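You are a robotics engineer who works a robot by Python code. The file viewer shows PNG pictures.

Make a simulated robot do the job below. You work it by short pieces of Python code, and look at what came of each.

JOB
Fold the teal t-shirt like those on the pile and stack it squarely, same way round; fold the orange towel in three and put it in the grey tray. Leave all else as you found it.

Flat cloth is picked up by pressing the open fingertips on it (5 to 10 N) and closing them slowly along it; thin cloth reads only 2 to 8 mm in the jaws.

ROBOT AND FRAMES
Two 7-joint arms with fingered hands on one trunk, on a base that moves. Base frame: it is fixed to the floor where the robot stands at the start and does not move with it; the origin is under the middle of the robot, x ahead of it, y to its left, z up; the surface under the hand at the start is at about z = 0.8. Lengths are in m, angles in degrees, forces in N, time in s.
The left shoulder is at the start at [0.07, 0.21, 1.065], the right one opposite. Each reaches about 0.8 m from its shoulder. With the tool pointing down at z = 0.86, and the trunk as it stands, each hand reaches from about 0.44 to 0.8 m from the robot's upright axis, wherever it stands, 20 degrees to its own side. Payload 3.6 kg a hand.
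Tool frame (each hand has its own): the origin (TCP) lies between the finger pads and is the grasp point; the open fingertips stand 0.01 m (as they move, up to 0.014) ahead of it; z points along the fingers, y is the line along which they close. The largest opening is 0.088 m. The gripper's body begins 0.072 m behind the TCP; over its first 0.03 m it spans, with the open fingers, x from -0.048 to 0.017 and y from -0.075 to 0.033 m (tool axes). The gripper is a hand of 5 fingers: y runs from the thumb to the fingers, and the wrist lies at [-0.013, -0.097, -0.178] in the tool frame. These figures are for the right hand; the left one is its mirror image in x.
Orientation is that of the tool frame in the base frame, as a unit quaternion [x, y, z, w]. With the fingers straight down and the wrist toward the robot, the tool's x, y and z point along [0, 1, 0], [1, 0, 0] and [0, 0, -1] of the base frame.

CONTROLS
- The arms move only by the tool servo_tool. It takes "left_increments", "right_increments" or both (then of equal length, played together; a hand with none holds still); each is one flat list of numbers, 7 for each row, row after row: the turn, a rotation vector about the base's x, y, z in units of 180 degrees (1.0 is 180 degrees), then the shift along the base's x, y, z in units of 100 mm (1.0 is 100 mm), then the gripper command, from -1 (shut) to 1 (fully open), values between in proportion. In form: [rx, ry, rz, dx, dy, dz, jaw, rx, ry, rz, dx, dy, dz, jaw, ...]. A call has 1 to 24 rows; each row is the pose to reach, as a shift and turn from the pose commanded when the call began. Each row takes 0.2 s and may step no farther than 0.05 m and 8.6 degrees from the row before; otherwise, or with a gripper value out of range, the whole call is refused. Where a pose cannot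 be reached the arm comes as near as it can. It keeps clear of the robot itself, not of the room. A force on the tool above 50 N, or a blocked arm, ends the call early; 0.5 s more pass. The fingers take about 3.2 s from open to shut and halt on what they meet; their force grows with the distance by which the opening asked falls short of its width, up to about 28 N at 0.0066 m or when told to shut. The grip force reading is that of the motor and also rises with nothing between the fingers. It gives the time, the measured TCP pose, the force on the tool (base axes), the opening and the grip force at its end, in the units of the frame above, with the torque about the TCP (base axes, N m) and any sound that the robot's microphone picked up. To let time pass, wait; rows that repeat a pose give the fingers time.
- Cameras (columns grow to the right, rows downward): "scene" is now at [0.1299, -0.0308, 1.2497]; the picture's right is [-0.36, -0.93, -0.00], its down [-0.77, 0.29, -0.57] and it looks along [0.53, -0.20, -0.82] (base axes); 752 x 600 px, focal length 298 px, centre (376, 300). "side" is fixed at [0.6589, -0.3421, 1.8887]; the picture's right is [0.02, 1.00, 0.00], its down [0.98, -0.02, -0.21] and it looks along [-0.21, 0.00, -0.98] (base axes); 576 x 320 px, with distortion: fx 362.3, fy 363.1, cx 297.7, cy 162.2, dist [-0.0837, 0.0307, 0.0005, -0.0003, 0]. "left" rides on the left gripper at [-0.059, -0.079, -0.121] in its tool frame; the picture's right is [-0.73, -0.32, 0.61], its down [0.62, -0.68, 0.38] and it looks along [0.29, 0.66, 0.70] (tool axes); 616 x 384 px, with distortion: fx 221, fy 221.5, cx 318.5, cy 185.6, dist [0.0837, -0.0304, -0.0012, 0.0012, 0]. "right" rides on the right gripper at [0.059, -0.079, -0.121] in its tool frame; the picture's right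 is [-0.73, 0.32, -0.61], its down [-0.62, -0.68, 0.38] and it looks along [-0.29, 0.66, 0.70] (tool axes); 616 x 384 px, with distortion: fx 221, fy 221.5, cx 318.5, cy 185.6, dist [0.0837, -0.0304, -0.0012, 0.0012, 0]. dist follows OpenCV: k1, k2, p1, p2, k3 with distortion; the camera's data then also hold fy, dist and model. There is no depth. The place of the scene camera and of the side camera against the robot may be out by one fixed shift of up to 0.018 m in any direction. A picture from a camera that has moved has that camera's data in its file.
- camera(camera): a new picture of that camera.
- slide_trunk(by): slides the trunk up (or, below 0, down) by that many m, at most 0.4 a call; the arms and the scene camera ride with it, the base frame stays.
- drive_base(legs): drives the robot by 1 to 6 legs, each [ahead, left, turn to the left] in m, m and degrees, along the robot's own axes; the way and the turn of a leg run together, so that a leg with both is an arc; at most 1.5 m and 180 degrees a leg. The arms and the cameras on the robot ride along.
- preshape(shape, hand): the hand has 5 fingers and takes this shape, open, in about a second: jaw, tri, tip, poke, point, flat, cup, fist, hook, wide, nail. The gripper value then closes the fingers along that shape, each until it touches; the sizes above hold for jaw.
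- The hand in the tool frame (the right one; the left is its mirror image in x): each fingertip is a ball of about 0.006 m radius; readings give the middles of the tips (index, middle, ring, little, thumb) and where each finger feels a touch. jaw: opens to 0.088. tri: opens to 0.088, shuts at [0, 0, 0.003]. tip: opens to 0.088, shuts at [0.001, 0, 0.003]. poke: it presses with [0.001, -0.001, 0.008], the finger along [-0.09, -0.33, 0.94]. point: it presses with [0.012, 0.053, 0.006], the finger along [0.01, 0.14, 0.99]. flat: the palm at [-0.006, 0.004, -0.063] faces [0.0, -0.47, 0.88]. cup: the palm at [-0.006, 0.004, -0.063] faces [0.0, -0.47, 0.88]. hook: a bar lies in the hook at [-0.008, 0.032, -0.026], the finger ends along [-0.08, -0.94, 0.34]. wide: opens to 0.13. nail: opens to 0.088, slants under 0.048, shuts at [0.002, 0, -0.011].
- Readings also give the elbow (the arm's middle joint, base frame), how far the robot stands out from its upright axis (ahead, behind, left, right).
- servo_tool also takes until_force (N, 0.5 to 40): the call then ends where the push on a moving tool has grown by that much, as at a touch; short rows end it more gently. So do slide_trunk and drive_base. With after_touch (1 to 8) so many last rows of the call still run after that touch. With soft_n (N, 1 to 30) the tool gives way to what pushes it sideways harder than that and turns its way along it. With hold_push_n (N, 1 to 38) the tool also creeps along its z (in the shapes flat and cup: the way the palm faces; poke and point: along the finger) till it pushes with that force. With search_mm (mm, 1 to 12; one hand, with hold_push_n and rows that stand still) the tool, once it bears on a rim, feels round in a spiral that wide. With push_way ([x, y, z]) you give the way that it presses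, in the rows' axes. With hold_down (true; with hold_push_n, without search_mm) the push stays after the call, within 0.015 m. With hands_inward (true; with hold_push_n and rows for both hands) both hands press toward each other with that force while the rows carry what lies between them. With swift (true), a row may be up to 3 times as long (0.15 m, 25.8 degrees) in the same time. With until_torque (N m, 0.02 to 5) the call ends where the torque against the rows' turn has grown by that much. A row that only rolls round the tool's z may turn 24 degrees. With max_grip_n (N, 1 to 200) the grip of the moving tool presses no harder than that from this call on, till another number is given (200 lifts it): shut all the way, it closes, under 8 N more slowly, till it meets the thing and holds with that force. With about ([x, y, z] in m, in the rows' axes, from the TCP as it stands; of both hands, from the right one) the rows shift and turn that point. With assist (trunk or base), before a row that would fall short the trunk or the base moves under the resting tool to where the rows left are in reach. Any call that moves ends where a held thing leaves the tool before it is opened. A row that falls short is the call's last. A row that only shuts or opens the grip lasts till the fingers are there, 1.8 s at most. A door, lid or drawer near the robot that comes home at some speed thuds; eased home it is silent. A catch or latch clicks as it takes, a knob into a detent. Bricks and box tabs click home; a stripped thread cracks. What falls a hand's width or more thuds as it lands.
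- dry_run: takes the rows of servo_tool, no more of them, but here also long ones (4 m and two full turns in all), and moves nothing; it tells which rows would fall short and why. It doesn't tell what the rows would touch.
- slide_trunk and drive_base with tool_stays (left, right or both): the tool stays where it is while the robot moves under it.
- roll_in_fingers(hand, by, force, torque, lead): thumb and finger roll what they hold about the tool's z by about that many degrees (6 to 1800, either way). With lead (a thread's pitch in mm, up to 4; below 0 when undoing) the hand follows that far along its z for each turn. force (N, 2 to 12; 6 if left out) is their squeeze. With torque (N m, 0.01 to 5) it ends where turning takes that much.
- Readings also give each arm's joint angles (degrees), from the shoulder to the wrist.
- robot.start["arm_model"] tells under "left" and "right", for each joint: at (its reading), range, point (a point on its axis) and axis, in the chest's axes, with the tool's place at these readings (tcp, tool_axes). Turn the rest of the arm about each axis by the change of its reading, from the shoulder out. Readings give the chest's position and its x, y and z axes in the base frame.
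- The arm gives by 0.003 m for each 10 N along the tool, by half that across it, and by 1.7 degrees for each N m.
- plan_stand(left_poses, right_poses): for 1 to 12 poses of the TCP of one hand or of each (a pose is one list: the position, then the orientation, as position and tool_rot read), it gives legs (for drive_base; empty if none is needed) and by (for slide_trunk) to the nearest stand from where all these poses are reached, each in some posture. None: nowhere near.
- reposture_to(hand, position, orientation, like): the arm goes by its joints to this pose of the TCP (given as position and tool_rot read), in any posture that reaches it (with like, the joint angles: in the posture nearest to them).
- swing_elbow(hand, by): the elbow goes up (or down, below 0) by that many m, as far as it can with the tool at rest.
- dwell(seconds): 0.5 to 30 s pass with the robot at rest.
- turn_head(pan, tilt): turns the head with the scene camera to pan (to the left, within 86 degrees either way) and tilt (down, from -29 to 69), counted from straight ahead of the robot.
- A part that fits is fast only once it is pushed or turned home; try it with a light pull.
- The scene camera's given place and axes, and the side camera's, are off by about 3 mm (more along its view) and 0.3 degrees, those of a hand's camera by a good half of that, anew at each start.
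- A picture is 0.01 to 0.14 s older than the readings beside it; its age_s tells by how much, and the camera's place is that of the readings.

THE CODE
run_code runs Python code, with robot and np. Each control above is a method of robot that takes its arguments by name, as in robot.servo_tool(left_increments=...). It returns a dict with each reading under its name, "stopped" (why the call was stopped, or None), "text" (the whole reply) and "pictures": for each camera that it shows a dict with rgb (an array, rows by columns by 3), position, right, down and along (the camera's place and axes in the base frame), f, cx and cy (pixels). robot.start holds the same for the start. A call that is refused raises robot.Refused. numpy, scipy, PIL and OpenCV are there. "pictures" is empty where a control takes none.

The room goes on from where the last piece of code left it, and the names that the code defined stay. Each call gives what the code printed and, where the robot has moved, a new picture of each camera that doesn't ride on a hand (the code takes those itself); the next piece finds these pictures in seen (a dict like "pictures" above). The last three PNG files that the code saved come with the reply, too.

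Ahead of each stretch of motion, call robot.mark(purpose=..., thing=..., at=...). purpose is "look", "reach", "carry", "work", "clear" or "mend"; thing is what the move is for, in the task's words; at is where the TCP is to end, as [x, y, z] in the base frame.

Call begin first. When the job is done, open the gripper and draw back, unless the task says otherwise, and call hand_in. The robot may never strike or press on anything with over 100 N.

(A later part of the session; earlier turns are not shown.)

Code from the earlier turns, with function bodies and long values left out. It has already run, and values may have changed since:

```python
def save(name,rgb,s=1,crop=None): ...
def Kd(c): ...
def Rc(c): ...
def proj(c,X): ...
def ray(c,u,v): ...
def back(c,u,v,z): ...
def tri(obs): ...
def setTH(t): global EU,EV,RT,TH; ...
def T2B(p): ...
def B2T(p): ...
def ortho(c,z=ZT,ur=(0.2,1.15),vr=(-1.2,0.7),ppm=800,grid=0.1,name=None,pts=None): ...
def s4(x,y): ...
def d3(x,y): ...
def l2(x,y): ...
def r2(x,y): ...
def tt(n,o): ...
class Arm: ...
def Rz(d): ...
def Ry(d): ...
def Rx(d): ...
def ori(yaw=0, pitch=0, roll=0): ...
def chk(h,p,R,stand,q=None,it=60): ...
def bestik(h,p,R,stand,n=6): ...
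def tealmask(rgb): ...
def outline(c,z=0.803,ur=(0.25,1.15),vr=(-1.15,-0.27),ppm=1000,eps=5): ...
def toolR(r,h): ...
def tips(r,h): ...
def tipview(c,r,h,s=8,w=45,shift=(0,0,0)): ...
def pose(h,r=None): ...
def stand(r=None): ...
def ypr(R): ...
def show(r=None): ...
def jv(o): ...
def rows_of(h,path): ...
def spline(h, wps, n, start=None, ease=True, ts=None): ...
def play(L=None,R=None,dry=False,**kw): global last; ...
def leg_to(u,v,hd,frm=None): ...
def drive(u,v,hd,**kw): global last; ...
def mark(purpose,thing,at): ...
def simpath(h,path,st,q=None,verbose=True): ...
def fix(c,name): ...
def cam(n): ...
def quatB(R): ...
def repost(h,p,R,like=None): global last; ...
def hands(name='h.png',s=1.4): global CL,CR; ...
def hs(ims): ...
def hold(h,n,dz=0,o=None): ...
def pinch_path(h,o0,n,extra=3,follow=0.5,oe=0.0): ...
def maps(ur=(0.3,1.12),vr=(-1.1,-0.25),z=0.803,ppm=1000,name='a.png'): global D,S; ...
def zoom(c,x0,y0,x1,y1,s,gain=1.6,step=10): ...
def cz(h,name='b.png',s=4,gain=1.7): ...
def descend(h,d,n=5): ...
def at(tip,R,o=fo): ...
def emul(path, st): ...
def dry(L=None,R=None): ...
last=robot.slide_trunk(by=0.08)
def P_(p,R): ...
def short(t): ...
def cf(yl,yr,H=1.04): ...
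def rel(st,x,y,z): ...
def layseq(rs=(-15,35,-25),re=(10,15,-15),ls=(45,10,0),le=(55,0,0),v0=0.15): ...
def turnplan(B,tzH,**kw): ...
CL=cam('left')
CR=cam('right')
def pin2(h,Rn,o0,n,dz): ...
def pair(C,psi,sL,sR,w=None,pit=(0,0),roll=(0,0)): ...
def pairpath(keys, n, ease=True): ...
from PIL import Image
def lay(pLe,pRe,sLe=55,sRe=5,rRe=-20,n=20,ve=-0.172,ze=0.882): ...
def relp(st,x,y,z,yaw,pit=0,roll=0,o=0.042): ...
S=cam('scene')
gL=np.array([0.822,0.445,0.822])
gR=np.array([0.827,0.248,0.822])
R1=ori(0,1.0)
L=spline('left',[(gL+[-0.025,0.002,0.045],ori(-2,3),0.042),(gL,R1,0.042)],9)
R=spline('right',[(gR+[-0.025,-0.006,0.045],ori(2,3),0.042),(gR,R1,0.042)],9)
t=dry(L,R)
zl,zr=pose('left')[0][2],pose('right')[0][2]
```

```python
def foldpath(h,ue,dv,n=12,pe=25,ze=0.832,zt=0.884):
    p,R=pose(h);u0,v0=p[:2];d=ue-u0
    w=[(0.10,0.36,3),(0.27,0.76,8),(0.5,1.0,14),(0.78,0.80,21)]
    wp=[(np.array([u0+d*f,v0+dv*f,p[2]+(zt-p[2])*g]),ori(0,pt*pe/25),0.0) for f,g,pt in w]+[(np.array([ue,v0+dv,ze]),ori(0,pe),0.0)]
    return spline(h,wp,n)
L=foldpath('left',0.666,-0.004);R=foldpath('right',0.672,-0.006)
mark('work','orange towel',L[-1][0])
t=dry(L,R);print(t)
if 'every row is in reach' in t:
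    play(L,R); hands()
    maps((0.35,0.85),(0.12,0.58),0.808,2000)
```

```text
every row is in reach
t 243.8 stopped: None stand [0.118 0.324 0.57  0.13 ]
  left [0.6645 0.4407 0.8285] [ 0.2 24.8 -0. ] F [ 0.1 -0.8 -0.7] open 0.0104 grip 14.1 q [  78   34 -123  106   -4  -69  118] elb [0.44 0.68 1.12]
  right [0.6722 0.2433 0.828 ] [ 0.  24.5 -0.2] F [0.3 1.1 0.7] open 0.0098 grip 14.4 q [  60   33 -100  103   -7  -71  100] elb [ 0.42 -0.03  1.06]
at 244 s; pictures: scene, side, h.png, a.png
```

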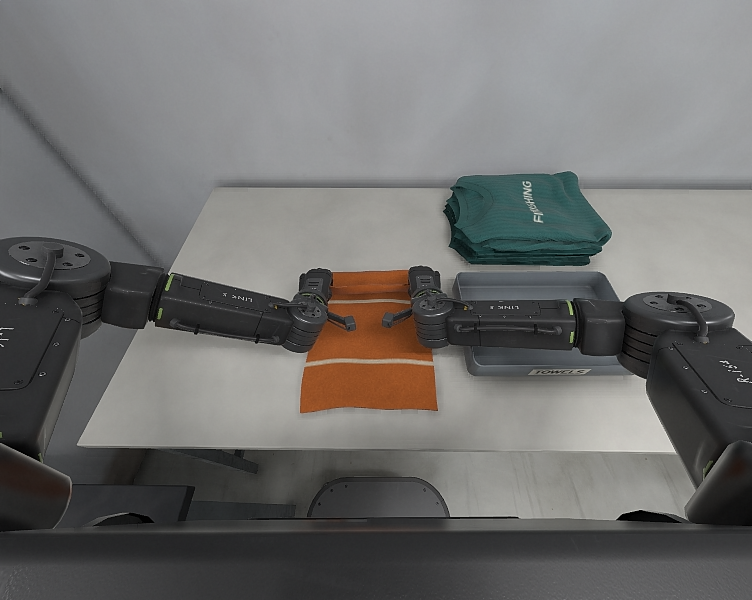

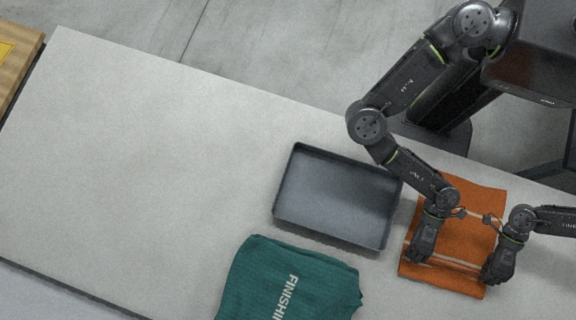

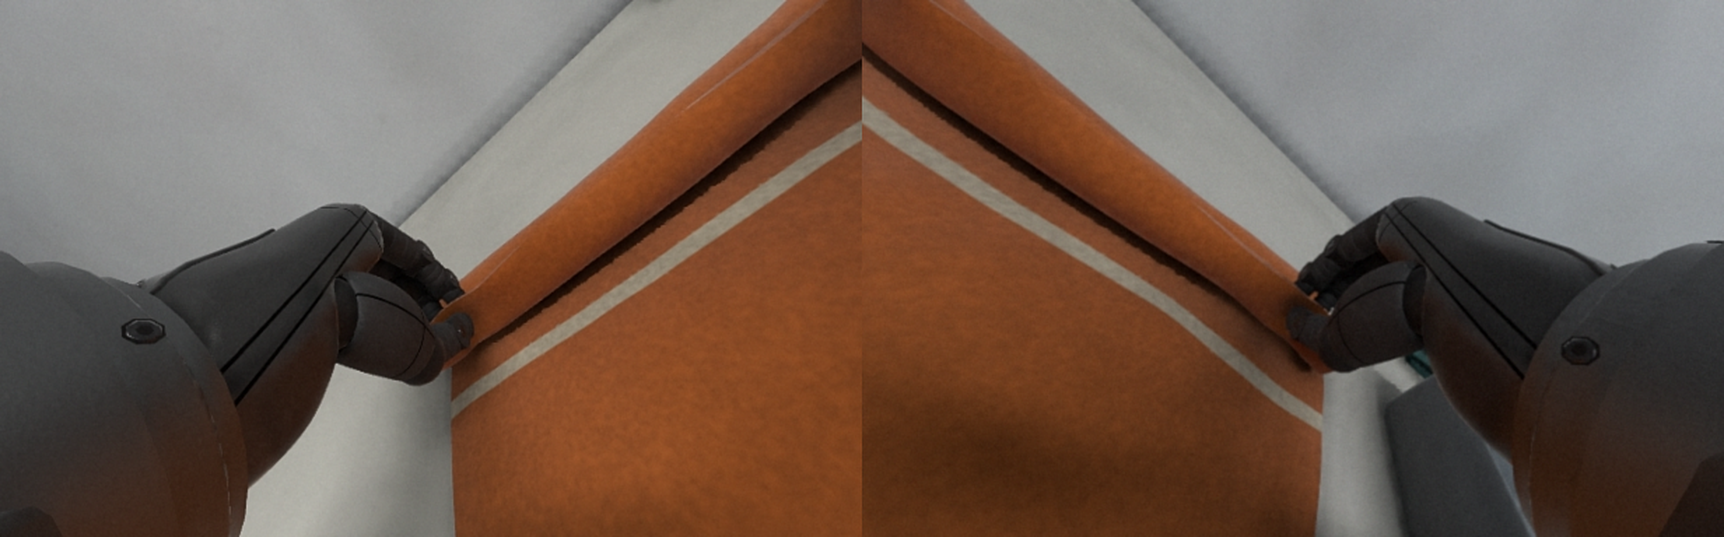

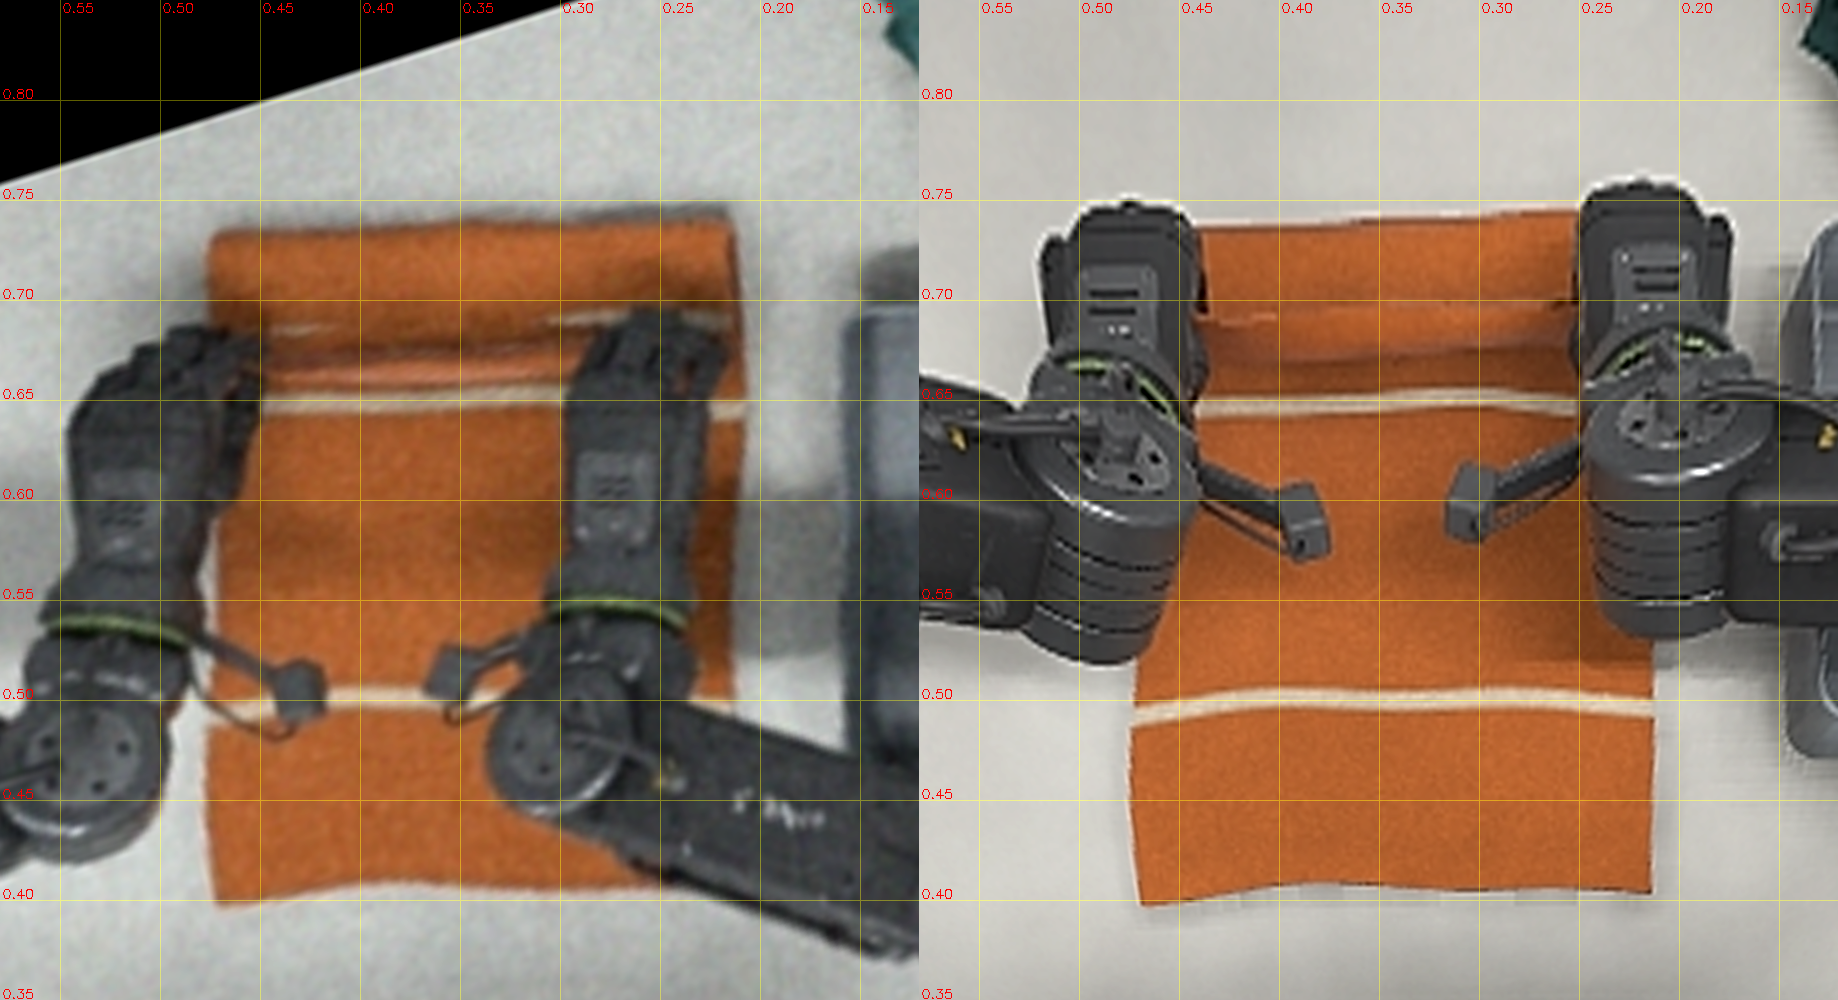

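```python
def relstroke(h,sgn,u_rel,u_end,dv,z0,z1,pit_end,oo=0.044,nopen=7,nstroke=7,lift=0.03):
    # sgn=+1: the fingers trail (stroke toward -u); sgn=-1: the thumb trails (stroke toward +u)
    p,R=pose(h);o0=last[h+'_opening'];pit0=ypr(R)[1]
    off=lambda o:np.array([0,sgn*(o/2+0.006),0.0035])
    t0=p+R@off(o0);v=p[1]+dv;out=[]
    for f in (0.55,1.0):
        Rn=ori(0,pit0+(pit_end-pit0)*0.3*f)
        out.append((np.array([t0[0]+(u_rel-t0[0])*f,p[1]+dv*f,t0[2]+(z0-t0[2])*0.5*f])-Rn@off(o0),Rn,0.0))
    for i in range(nopen):
        f=(i+1)/nopen;Rn=ori(0,pit0+(pit_end-pit0)*(0.3+0.7*f))
        oc=o0+0.004+(oo-o0-0.004)*min(1,(i+1)/(nopen-1));oa=o0+(oo-o0)*min(1,max(0,(i+0.3)/(nopen-0.7)))
        out.append((np.array([u_rel,v,t0[2]+(z0-t0[2])*(0.5+0.5*f)])-Rn@off(oa),Rn,oc))
    Rn=ori(0,pit_end)
    for i in range(nstroke):
        f=(i+1)/nstroke
        out.append((np.array([u_rel+(u_end-u_rel)*f,v,z0+(z1-z0)*min(1,3*f)])-Rn@off(oo),Rn,oo))
    for du,dz in [(0.012,0.25),(0.024,0.65),(0.032,1.0)]:
        out.append((np.array([u_end-sgn*du,v,z1+lift*dz])-Rn@off(oo),Rn,oo))
    return out
L=relstroke('left',1,0.668,0.590,-0.002,0.8205,0.818,0);R=relstroke('right',1,0.672,0.594,-0.004,0.8205,0.818,0)
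for l in L: print(l[0].round(4),ypr(l[1]).round(0),round(l[2],4))
t=dry(L,R);print(t)
```

```text
[0.66   0.4396 0.8267] [ 0. 21.  0.] 0.0
[0.6563 0.4387 0.8253] [ 0. 17.  0.] 0.0
[0.6555 0.4387 0.8249] [ 0. 15.  0.] 0.0193
[0.6529 0.4387 0.8242] [ 0. 12.  0.] 0.0243
[0.6503 0.4387 0.8237] [ 0. 10.  0.] 0.0292
[0.6477 0.4387 0.8234] [0. 7. 0.] 0.0341
[0.6451 0.4387 0.8234] [0. 5. 0.] 0.0391
[0.6425 0.4387 0.8236] [0. 2. 0.] 0.044
[0.64   0.4387 0.824 ] [ 0. -0.  0.] 0.044
[0.6289 0.4387 0.8229] [ 0. -0.  0.] 0.044
[0.6177 0.4387 0.8219] [ 0. -0.  0.] 0.044
[0.6066 0.4387 0.8215] [ 0. -0.  0.] 0.044
[0.5954 0.4387 0.8215] [ 0. -0.  0.] 0.044
[0.5843 0.4387 0.8215] [ 0. -0.  0.] 0.044
[0.5731 0.4387 0.8215] [ 0. -0.  0.] 0.044
[0.562  0.4387 0.8215] [ 0. -0.  0.] 0.044
[0.55   0.4387 0.829 ] [ 0. -0.  0.] 0.044
[0.538  0.4387 0.841 ] [ 0. -0.  0.] 0.044
[0.53   0.4387 0.8515] [ 0. -0.  0.] 0.044
every row is in reach
at 244 s; pictures: scene, side
```

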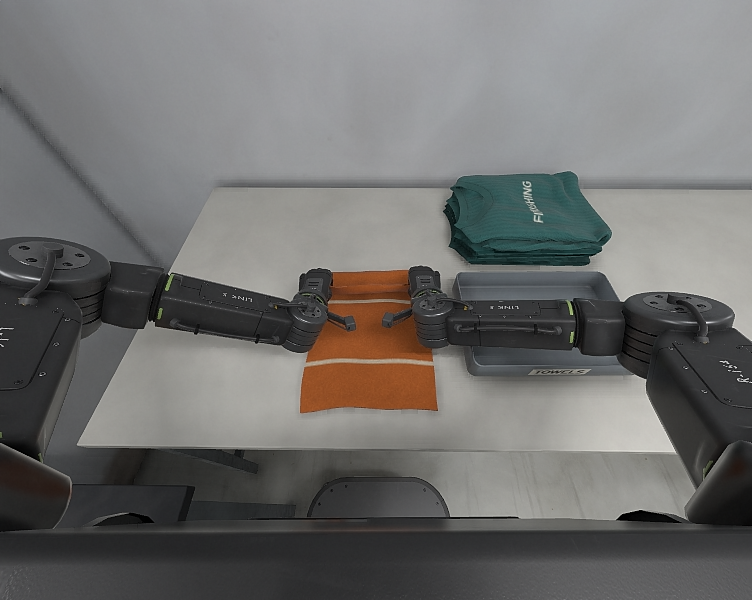

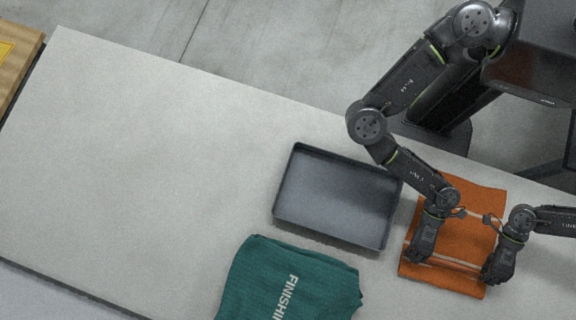

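```python
L1,R1_=L,R
play(L1[:9],R1_[:9]); hands()
maps((0.35,0.85),(0.12,0.58),0.808,2000)
```

```text
t 246.4 stopped: None stand [0.118 0.324 0.57  0.13 ]
  left [0.6398 0.4385 0.8236] [-0.1  0.2 -0.3] F [ 0.7 -0.1  0.4] open 0.0418 grip 0.1 q [  86   33 -122  105   32  -57  101] elb [0.45 0.68 1.16]
  right [0.6442 0.2389 0.825 ] [-0.1  0.3  0.1] F [ 0.4  0.1 -0.7] open 0.0437 grip 0.0 q [ 67  34 -96 103  28 -69  85] elb [ 0.44 -0.03  1.08]
at 246 s; pictures: scene, side, h.png, a.png
```

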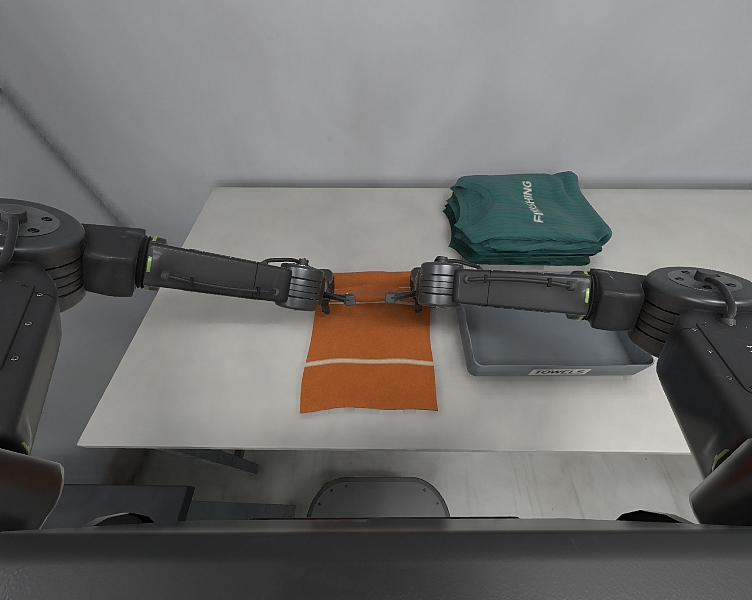

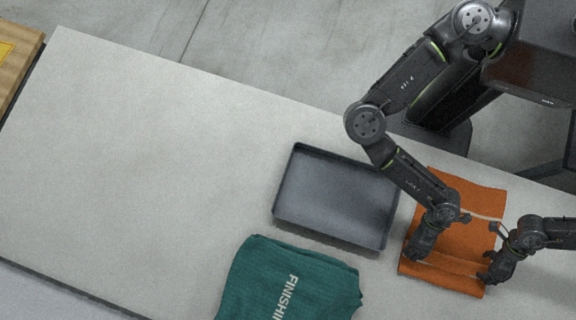

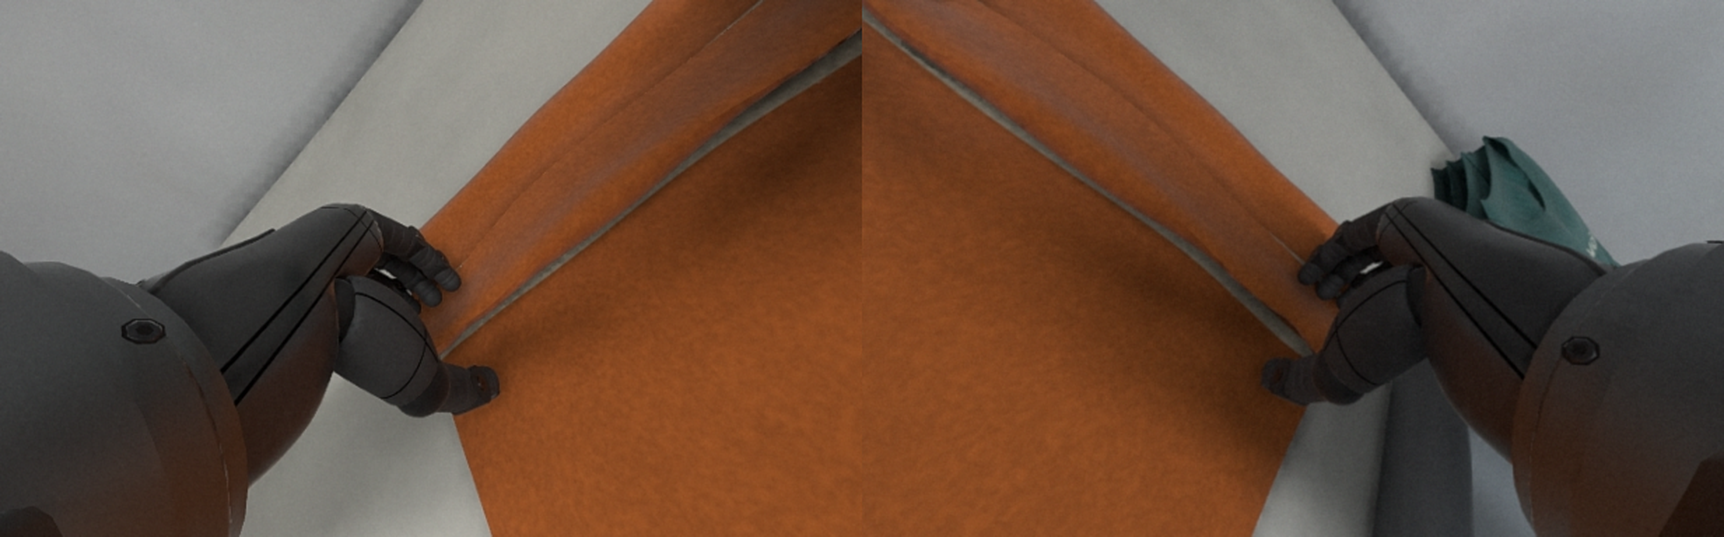

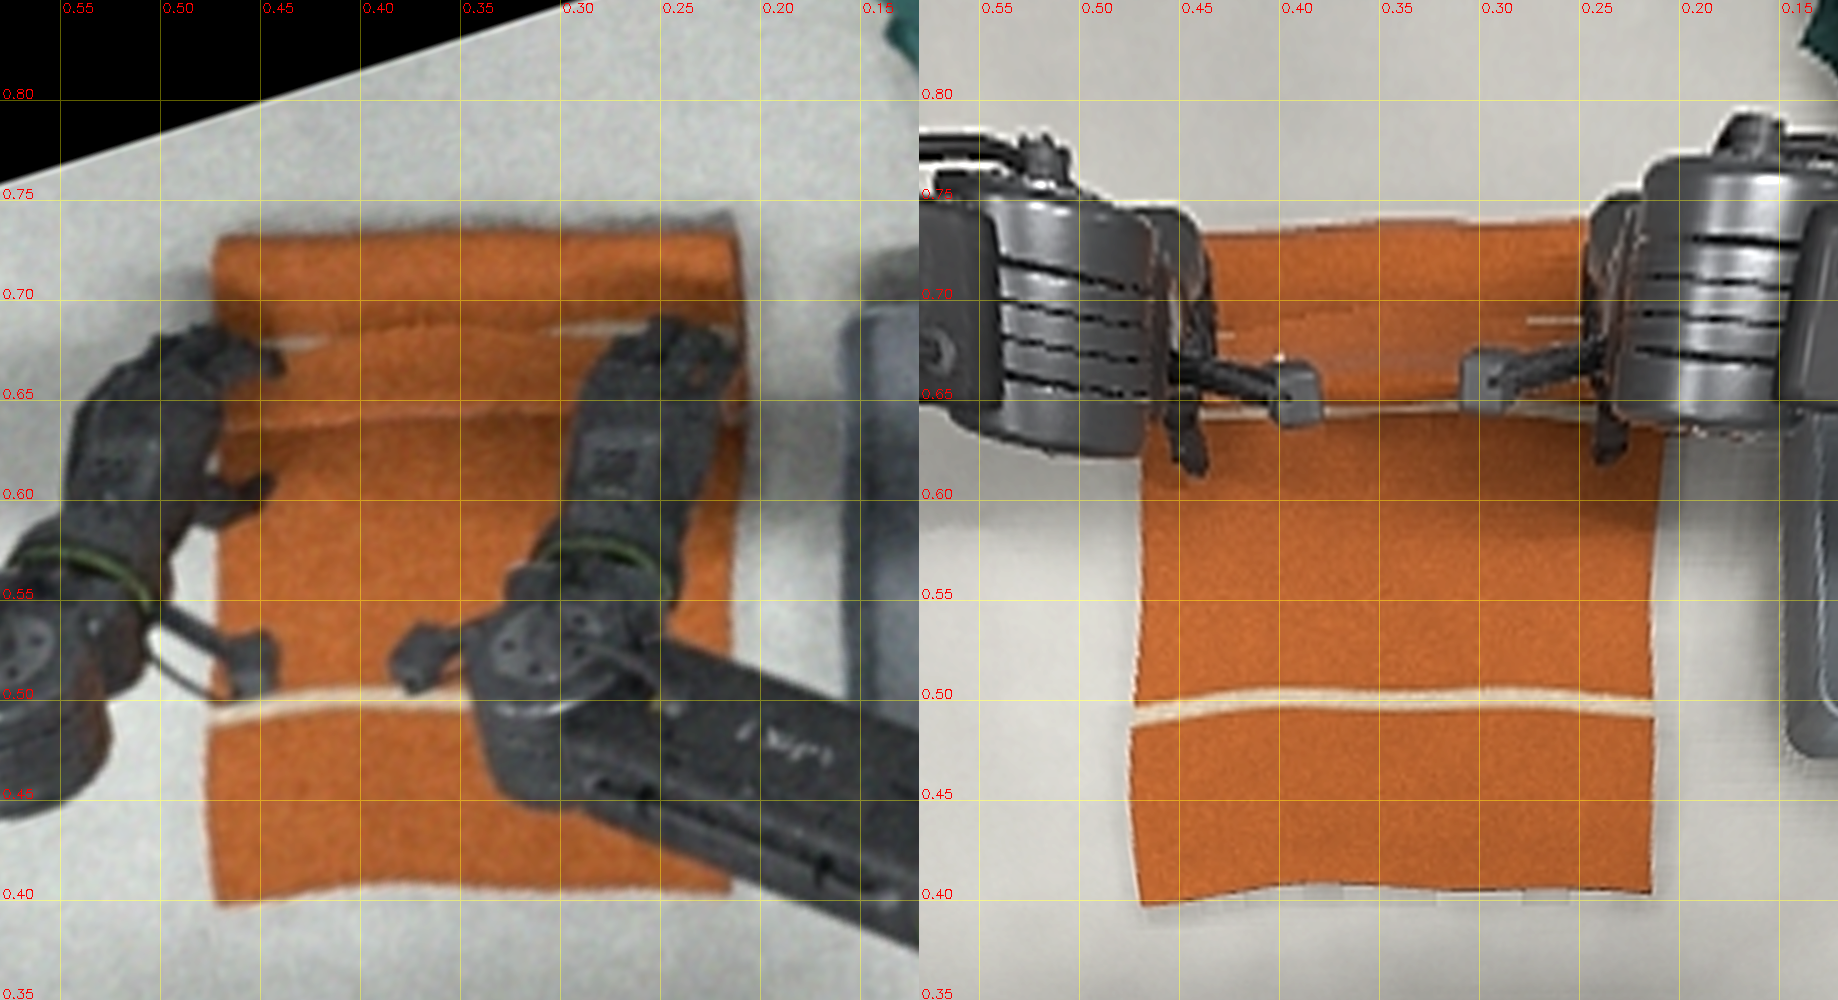

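```python
play(L1[9:],R1_[9:]); hands()
maps((0.35,0.85),(0.12,0.58),0.808,2000)
```

```text
t 249.0 stopped: None stand [0.118 0.324 0.57  0.129]
  left [0.5303 0.4392 0.8517] [-0.  -0.1  0.1] F [ 0.1  0.  -0.8] open 0.0434 grip 0.0 q [  88   40 -124  130   25  -74  110] elb [0.43 0.71 1.17]
  right [0.5334 0.2393 0.851 ] [0.3 0.2 0. ] F [-0.3  0.5 -0.7] open 0.044 grip 0.1 q [  77   37 -112  128   25  -81  105] elb [ 0.44 -0.05  1.12]
at 249 s; pictures: scene, side, h.png, a.png
```

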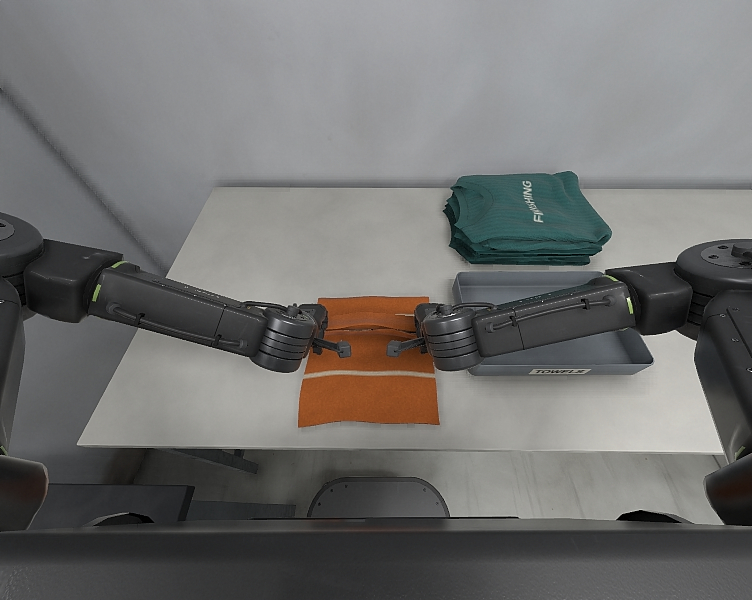

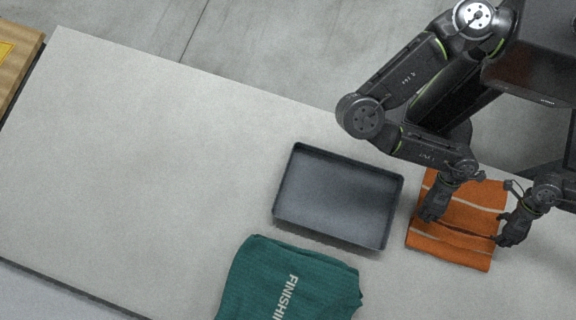

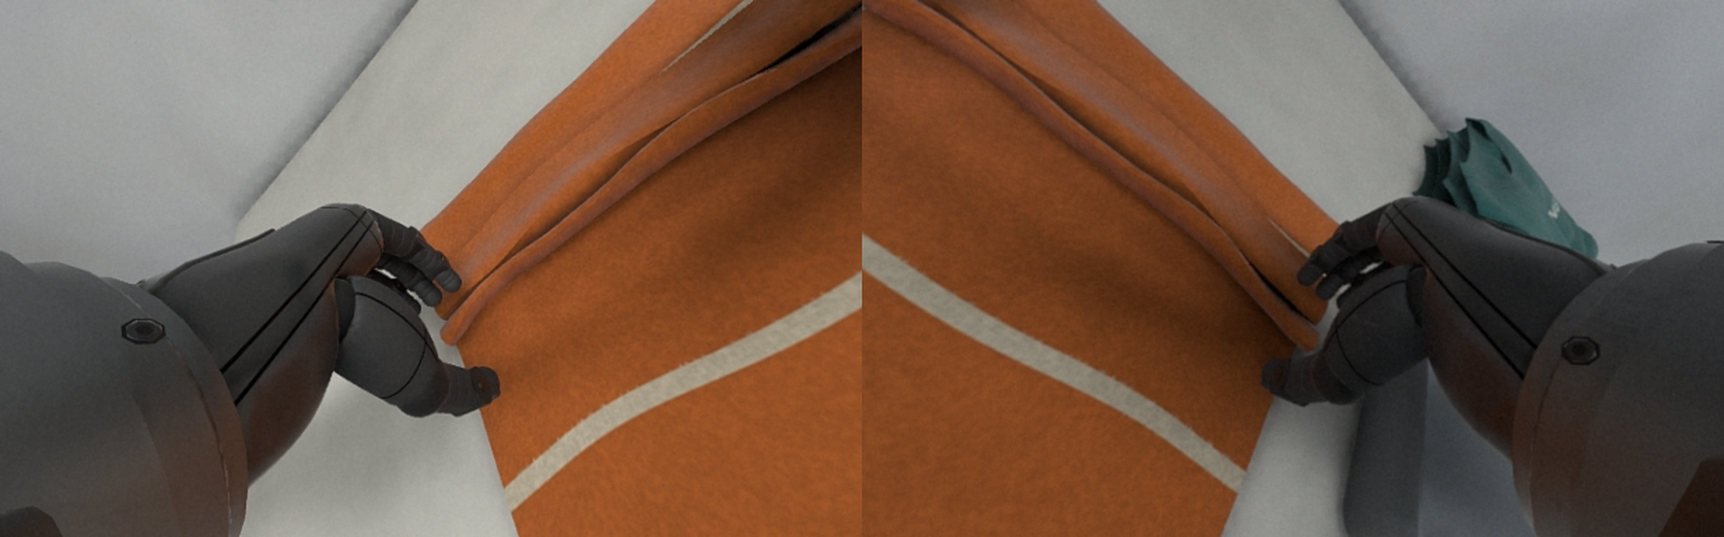

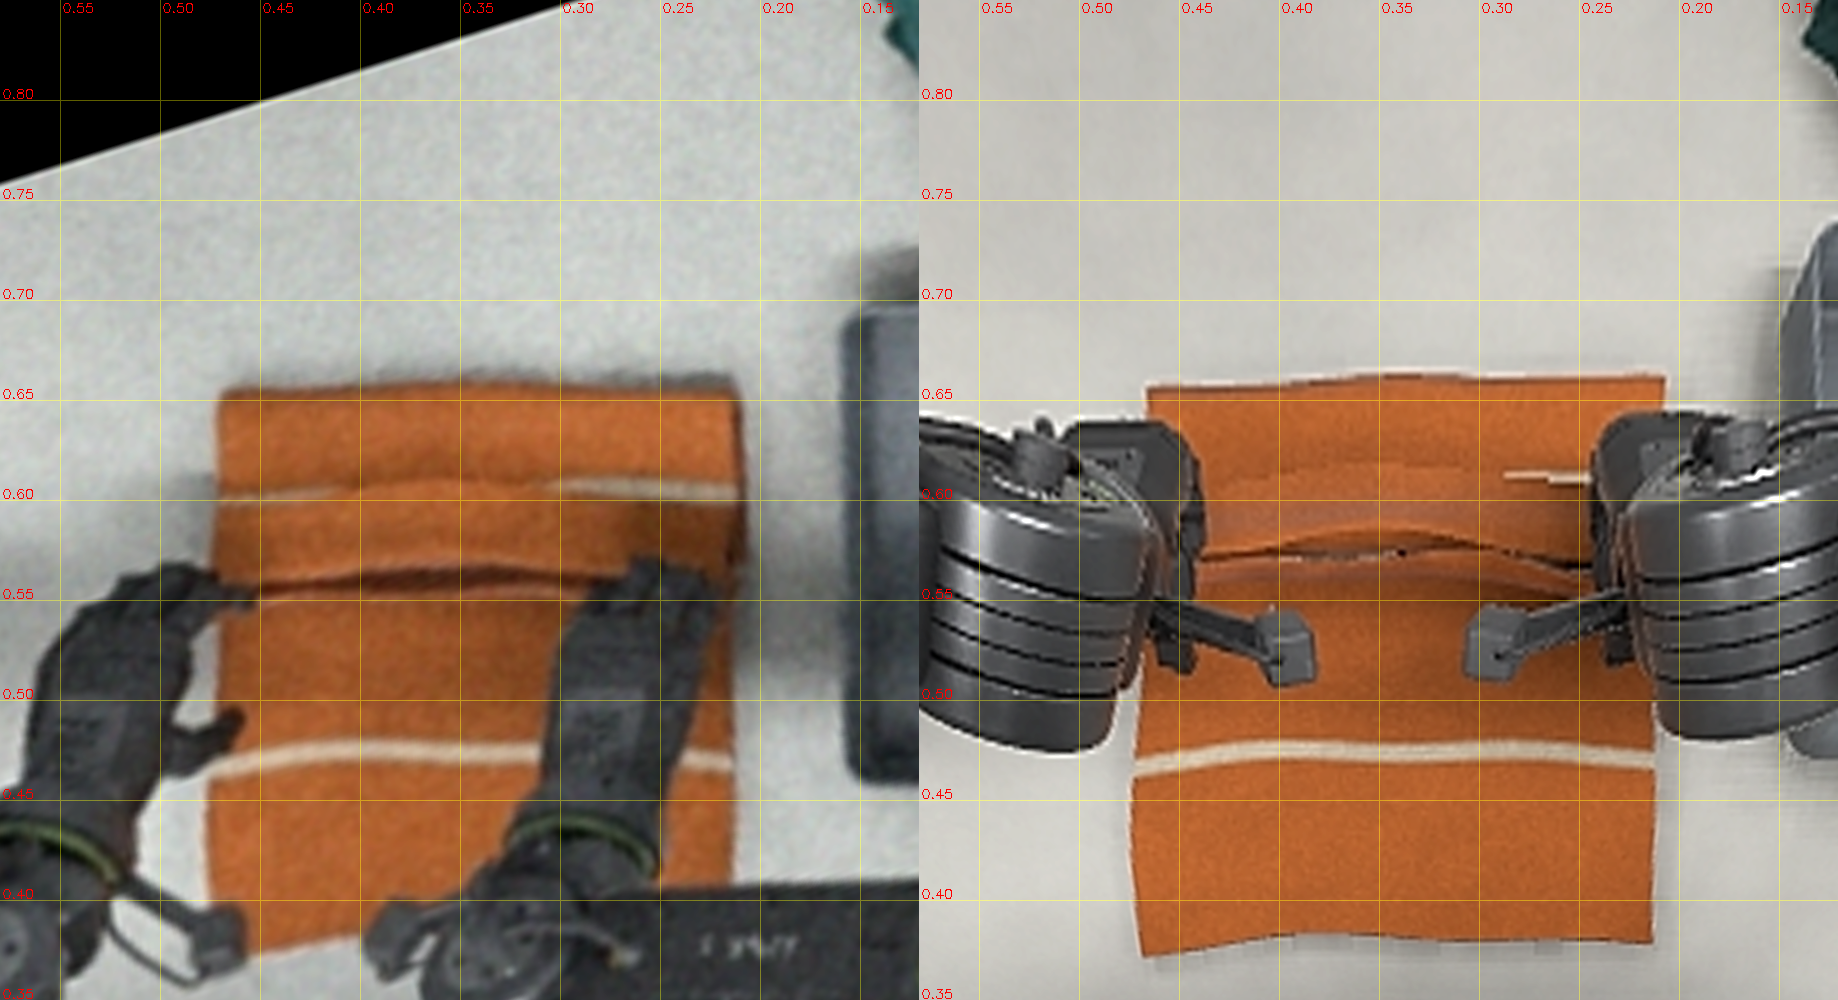

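```python
import linecache
ks=sorted([k for k in linecache.cache if k.startswith('code')],key=lambda s:int(s[4:]))
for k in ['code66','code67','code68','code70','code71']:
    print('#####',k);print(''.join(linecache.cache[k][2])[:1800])
Image.fromarray(np.clip(hs([ortho(c,0.812,(0.50,0.70),(0.17,0.53),2600,0.02) for c in (CL,CR)])*1.3,0,255).astype(np.uint8)).save('a.png')
Image.fromarray(hs([zoom(CL,290,0,616,290,3),zoom(CR,0,0,340,290,3)]).astype(np.uint8)[:, :1990]).save('z2.png')
```

```text
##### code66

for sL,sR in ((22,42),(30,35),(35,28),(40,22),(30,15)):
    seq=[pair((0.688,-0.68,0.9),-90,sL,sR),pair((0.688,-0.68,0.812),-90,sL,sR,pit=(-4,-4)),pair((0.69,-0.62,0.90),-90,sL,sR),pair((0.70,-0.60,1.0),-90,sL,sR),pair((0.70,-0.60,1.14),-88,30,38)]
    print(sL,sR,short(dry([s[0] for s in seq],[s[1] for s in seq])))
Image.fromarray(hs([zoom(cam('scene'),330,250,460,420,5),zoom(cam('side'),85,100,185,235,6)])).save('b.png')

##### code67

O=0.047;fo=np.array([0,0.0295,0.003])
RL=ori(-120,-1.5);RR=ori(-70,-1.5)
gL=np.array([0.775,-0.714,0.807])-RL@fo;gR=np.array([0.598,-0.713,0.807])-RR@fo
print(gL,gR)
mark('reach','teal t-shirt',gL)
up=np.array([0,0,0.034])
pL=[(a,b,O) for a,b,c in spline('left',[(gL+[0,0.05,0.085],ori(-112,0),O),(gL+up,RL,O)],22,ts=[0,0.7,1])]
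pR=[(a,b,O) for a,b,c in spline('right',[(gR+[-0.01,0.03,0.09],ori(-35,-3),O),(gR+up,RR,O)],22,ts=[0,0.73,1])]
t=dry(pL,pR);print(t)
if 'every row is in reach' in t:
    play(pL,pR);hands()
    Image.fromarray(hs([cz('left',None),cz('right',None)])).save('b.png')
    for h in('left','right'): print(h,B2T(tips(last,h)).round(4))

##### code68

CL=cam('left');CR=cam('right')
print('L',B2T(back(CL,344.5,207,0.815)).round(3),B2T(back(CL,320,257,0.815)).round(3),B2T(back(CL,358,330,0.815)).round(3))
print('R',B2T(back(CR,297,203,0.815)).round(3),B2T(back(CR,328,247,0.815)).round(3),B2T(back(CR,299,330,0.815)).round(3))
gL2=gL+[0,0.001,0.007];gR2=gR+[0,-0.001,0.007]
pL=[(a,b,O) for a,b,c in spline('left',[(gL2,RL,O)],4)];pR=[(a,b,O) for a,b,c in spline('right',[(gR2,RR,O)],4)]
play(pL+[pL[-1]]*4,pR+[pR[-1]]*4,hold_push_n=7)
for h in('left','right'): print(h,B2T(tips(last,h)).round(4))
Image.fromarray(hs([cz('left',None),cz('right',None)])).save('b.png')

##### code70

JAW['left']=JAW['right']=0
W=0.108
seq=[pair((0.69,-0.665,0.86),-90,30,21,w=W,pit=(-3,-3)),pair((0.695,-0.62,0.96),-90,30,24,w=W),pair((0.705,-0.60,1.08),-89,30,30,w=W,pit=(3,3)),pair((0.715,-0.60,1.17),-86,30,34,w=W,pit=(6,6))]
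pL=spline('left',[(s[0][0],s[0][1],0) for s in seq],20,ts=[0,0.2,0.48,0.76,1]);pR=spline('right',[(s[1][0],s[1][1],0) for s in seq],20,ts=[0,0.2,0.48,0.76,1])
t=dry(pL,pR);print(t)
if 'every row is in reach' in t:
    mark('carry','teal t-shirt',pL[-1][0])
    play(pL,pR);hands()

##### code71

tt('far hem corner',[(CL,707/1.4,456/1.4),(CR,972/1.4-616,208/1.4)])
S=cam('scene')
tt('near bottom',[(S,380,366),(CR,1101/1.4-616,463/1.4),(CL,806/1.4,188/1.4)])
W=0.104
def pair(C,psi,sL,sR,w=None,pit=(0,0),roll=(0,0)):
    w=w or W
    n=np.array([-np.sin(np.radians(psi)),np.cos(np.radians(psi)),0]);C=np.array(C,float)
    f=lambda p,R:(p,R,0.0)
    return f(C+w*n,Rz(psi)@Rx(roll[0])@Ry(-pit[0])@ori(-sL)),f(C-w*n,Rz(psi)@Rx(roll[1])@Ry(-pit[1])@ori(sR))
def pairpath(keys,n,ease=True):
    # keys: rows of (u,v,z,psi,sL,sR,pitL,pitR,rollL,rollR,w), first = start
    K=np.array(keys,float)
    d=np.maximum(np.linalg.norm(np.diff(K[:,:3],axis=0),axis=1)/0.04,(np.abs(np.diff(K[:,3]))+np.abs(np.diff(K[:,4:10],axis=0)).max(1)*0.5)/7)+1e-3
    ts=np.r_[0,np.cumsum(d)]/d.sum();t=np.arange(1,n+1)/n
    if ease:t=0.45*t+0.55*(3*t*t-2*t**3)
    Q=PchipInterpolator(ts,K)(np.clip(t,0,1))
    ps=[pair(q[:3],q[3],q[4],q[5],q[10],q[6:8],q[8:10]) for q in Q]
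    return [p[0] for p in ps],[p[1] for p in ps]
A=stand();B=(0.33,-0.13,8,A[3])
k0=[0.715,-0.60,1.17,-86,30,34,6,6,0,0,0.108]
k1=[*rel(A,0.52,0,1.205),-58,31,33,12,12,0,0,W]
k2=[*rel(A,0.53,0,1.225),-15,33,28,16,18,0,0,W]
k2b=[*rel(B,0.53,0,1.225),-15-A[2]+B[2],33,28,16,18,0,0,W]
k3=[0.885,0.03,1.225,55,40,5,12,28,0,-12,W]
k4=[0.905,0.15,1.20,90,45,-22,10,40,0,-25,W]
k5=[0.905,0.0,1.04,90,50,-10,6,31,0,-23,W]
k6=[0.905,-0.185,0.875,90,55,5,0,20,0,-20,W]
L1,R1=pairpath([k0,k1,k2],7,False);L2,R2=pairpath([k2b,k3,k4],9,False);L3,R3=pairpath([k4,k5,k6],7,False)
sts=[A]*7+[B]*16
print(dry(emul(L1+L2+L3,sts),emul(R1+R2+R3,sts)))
at 249 s; pictures: a.png, z2.png
```

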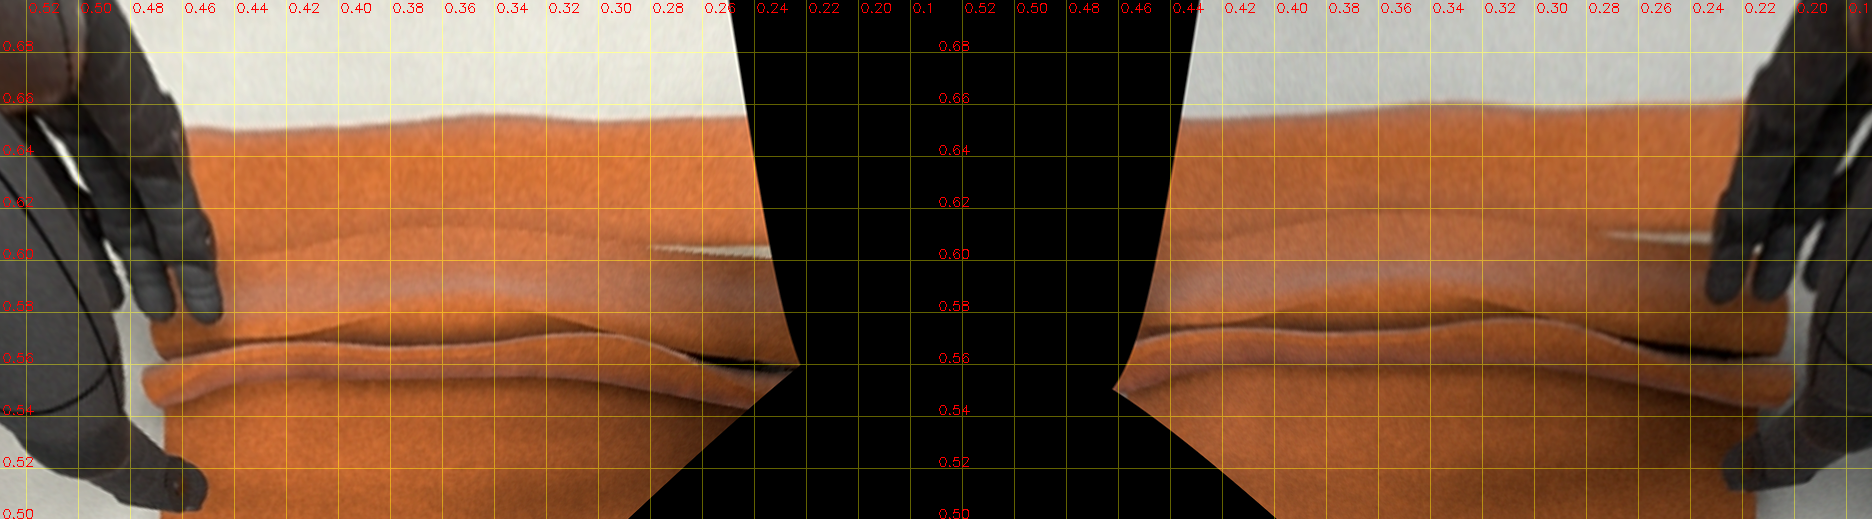

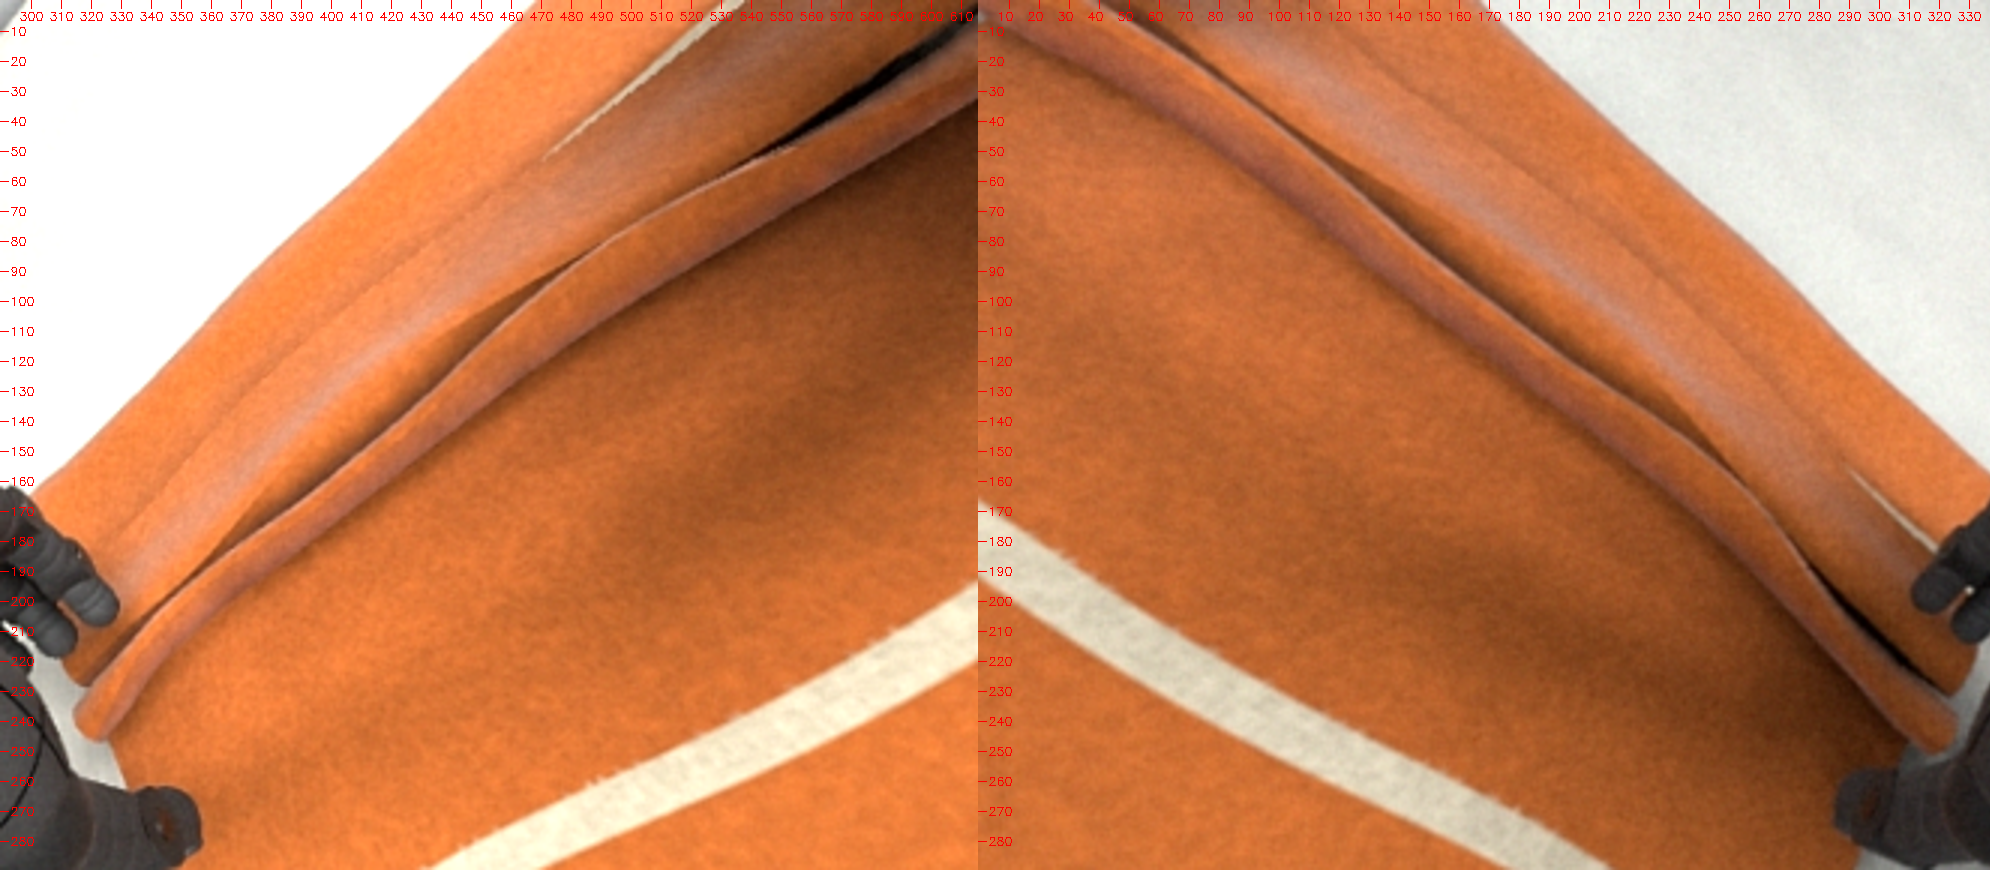

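```python
O=0.037;fo=np.array([0,O/2+0.006,0.0035]);RE=ori(0,-4.5)
gL=np.array([0.665,0.437,0.8065])-RE@fo;gR=np.array([0.669,0.247,0.8065])-RE@fo
print(gL,gR)
mark('mend','orange towel',gL)
up=np.array([0,0,0.020])
L=spline('left',[(gL+[-0.03,0,0.05],ori(0,-3),O),(gL+up,RE,O)],8);R=spline('right',[(gR+[-0.03,-0.002,0.05],ori(0,-3),O),(gR+up,RE,O)],8)
t=dry(L,R);print(t)
if 'every row is in reach' in t:
    play(L,R); hands()
    tl=B2T(tips(last,'left'));tr=B2T(tips(last,'right'));print(tl.round(4),tr.round(4))
    Image.fromarray(np.clip(hs([ortho(CL,0.812,(0.55,0.71),(0.36,0.52),5000,0.02,pts=tl),ortho(CR,0.812,(0.55,0.71),(0.17,0.33),5000,0.02,pts=tr)])*1.3,0,255).astype(np.uint8)).save('a.png')
```

```text
[0.64085013 0.437      0.81191146] [0.64485013 0.247      0.81191146]
every row is in reach
t 251.3 stopped: None stand [0.118 0.324 0.57  0.13 ]
  left [0.6409 0.4372 0.8325] [-0.1 -4.5  0.2] F [ 0.1 -0.6  0.2] open 0.0371 grip 0.1 q [  88   32 -121  103   42  -56   94] elb [0.45 0.68 1.17]
  right [0.6451 0.2473 0.8318] [ 0.1 -4.6 -0.3] F [ 0.1 -0.2 -0.7] open 0.0375 grip 0.1 q [  84   28 -115  100   42  -61   94] elb [ 0.47 -0.01  1.15]
[[0.6639 0.4321 0.8279]
 [0.6647 0.4463 0.828 ]
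 [0.6657 0.4604 0.8308]
 [0.6688 0.4733 0.842 ]
 [0.6162 0.4376 0.8316]] [[0.6701 0.2531 0.8268]
 [0.6695 0.2378 0.8274]
 [0.6697 0.2246 0.8307]
 [0.6727 0.2104 0.8414]
 [0.6199 0.2469 0.831 ]]
at 251 s; pictures: scene, side, h.png, a.png
```

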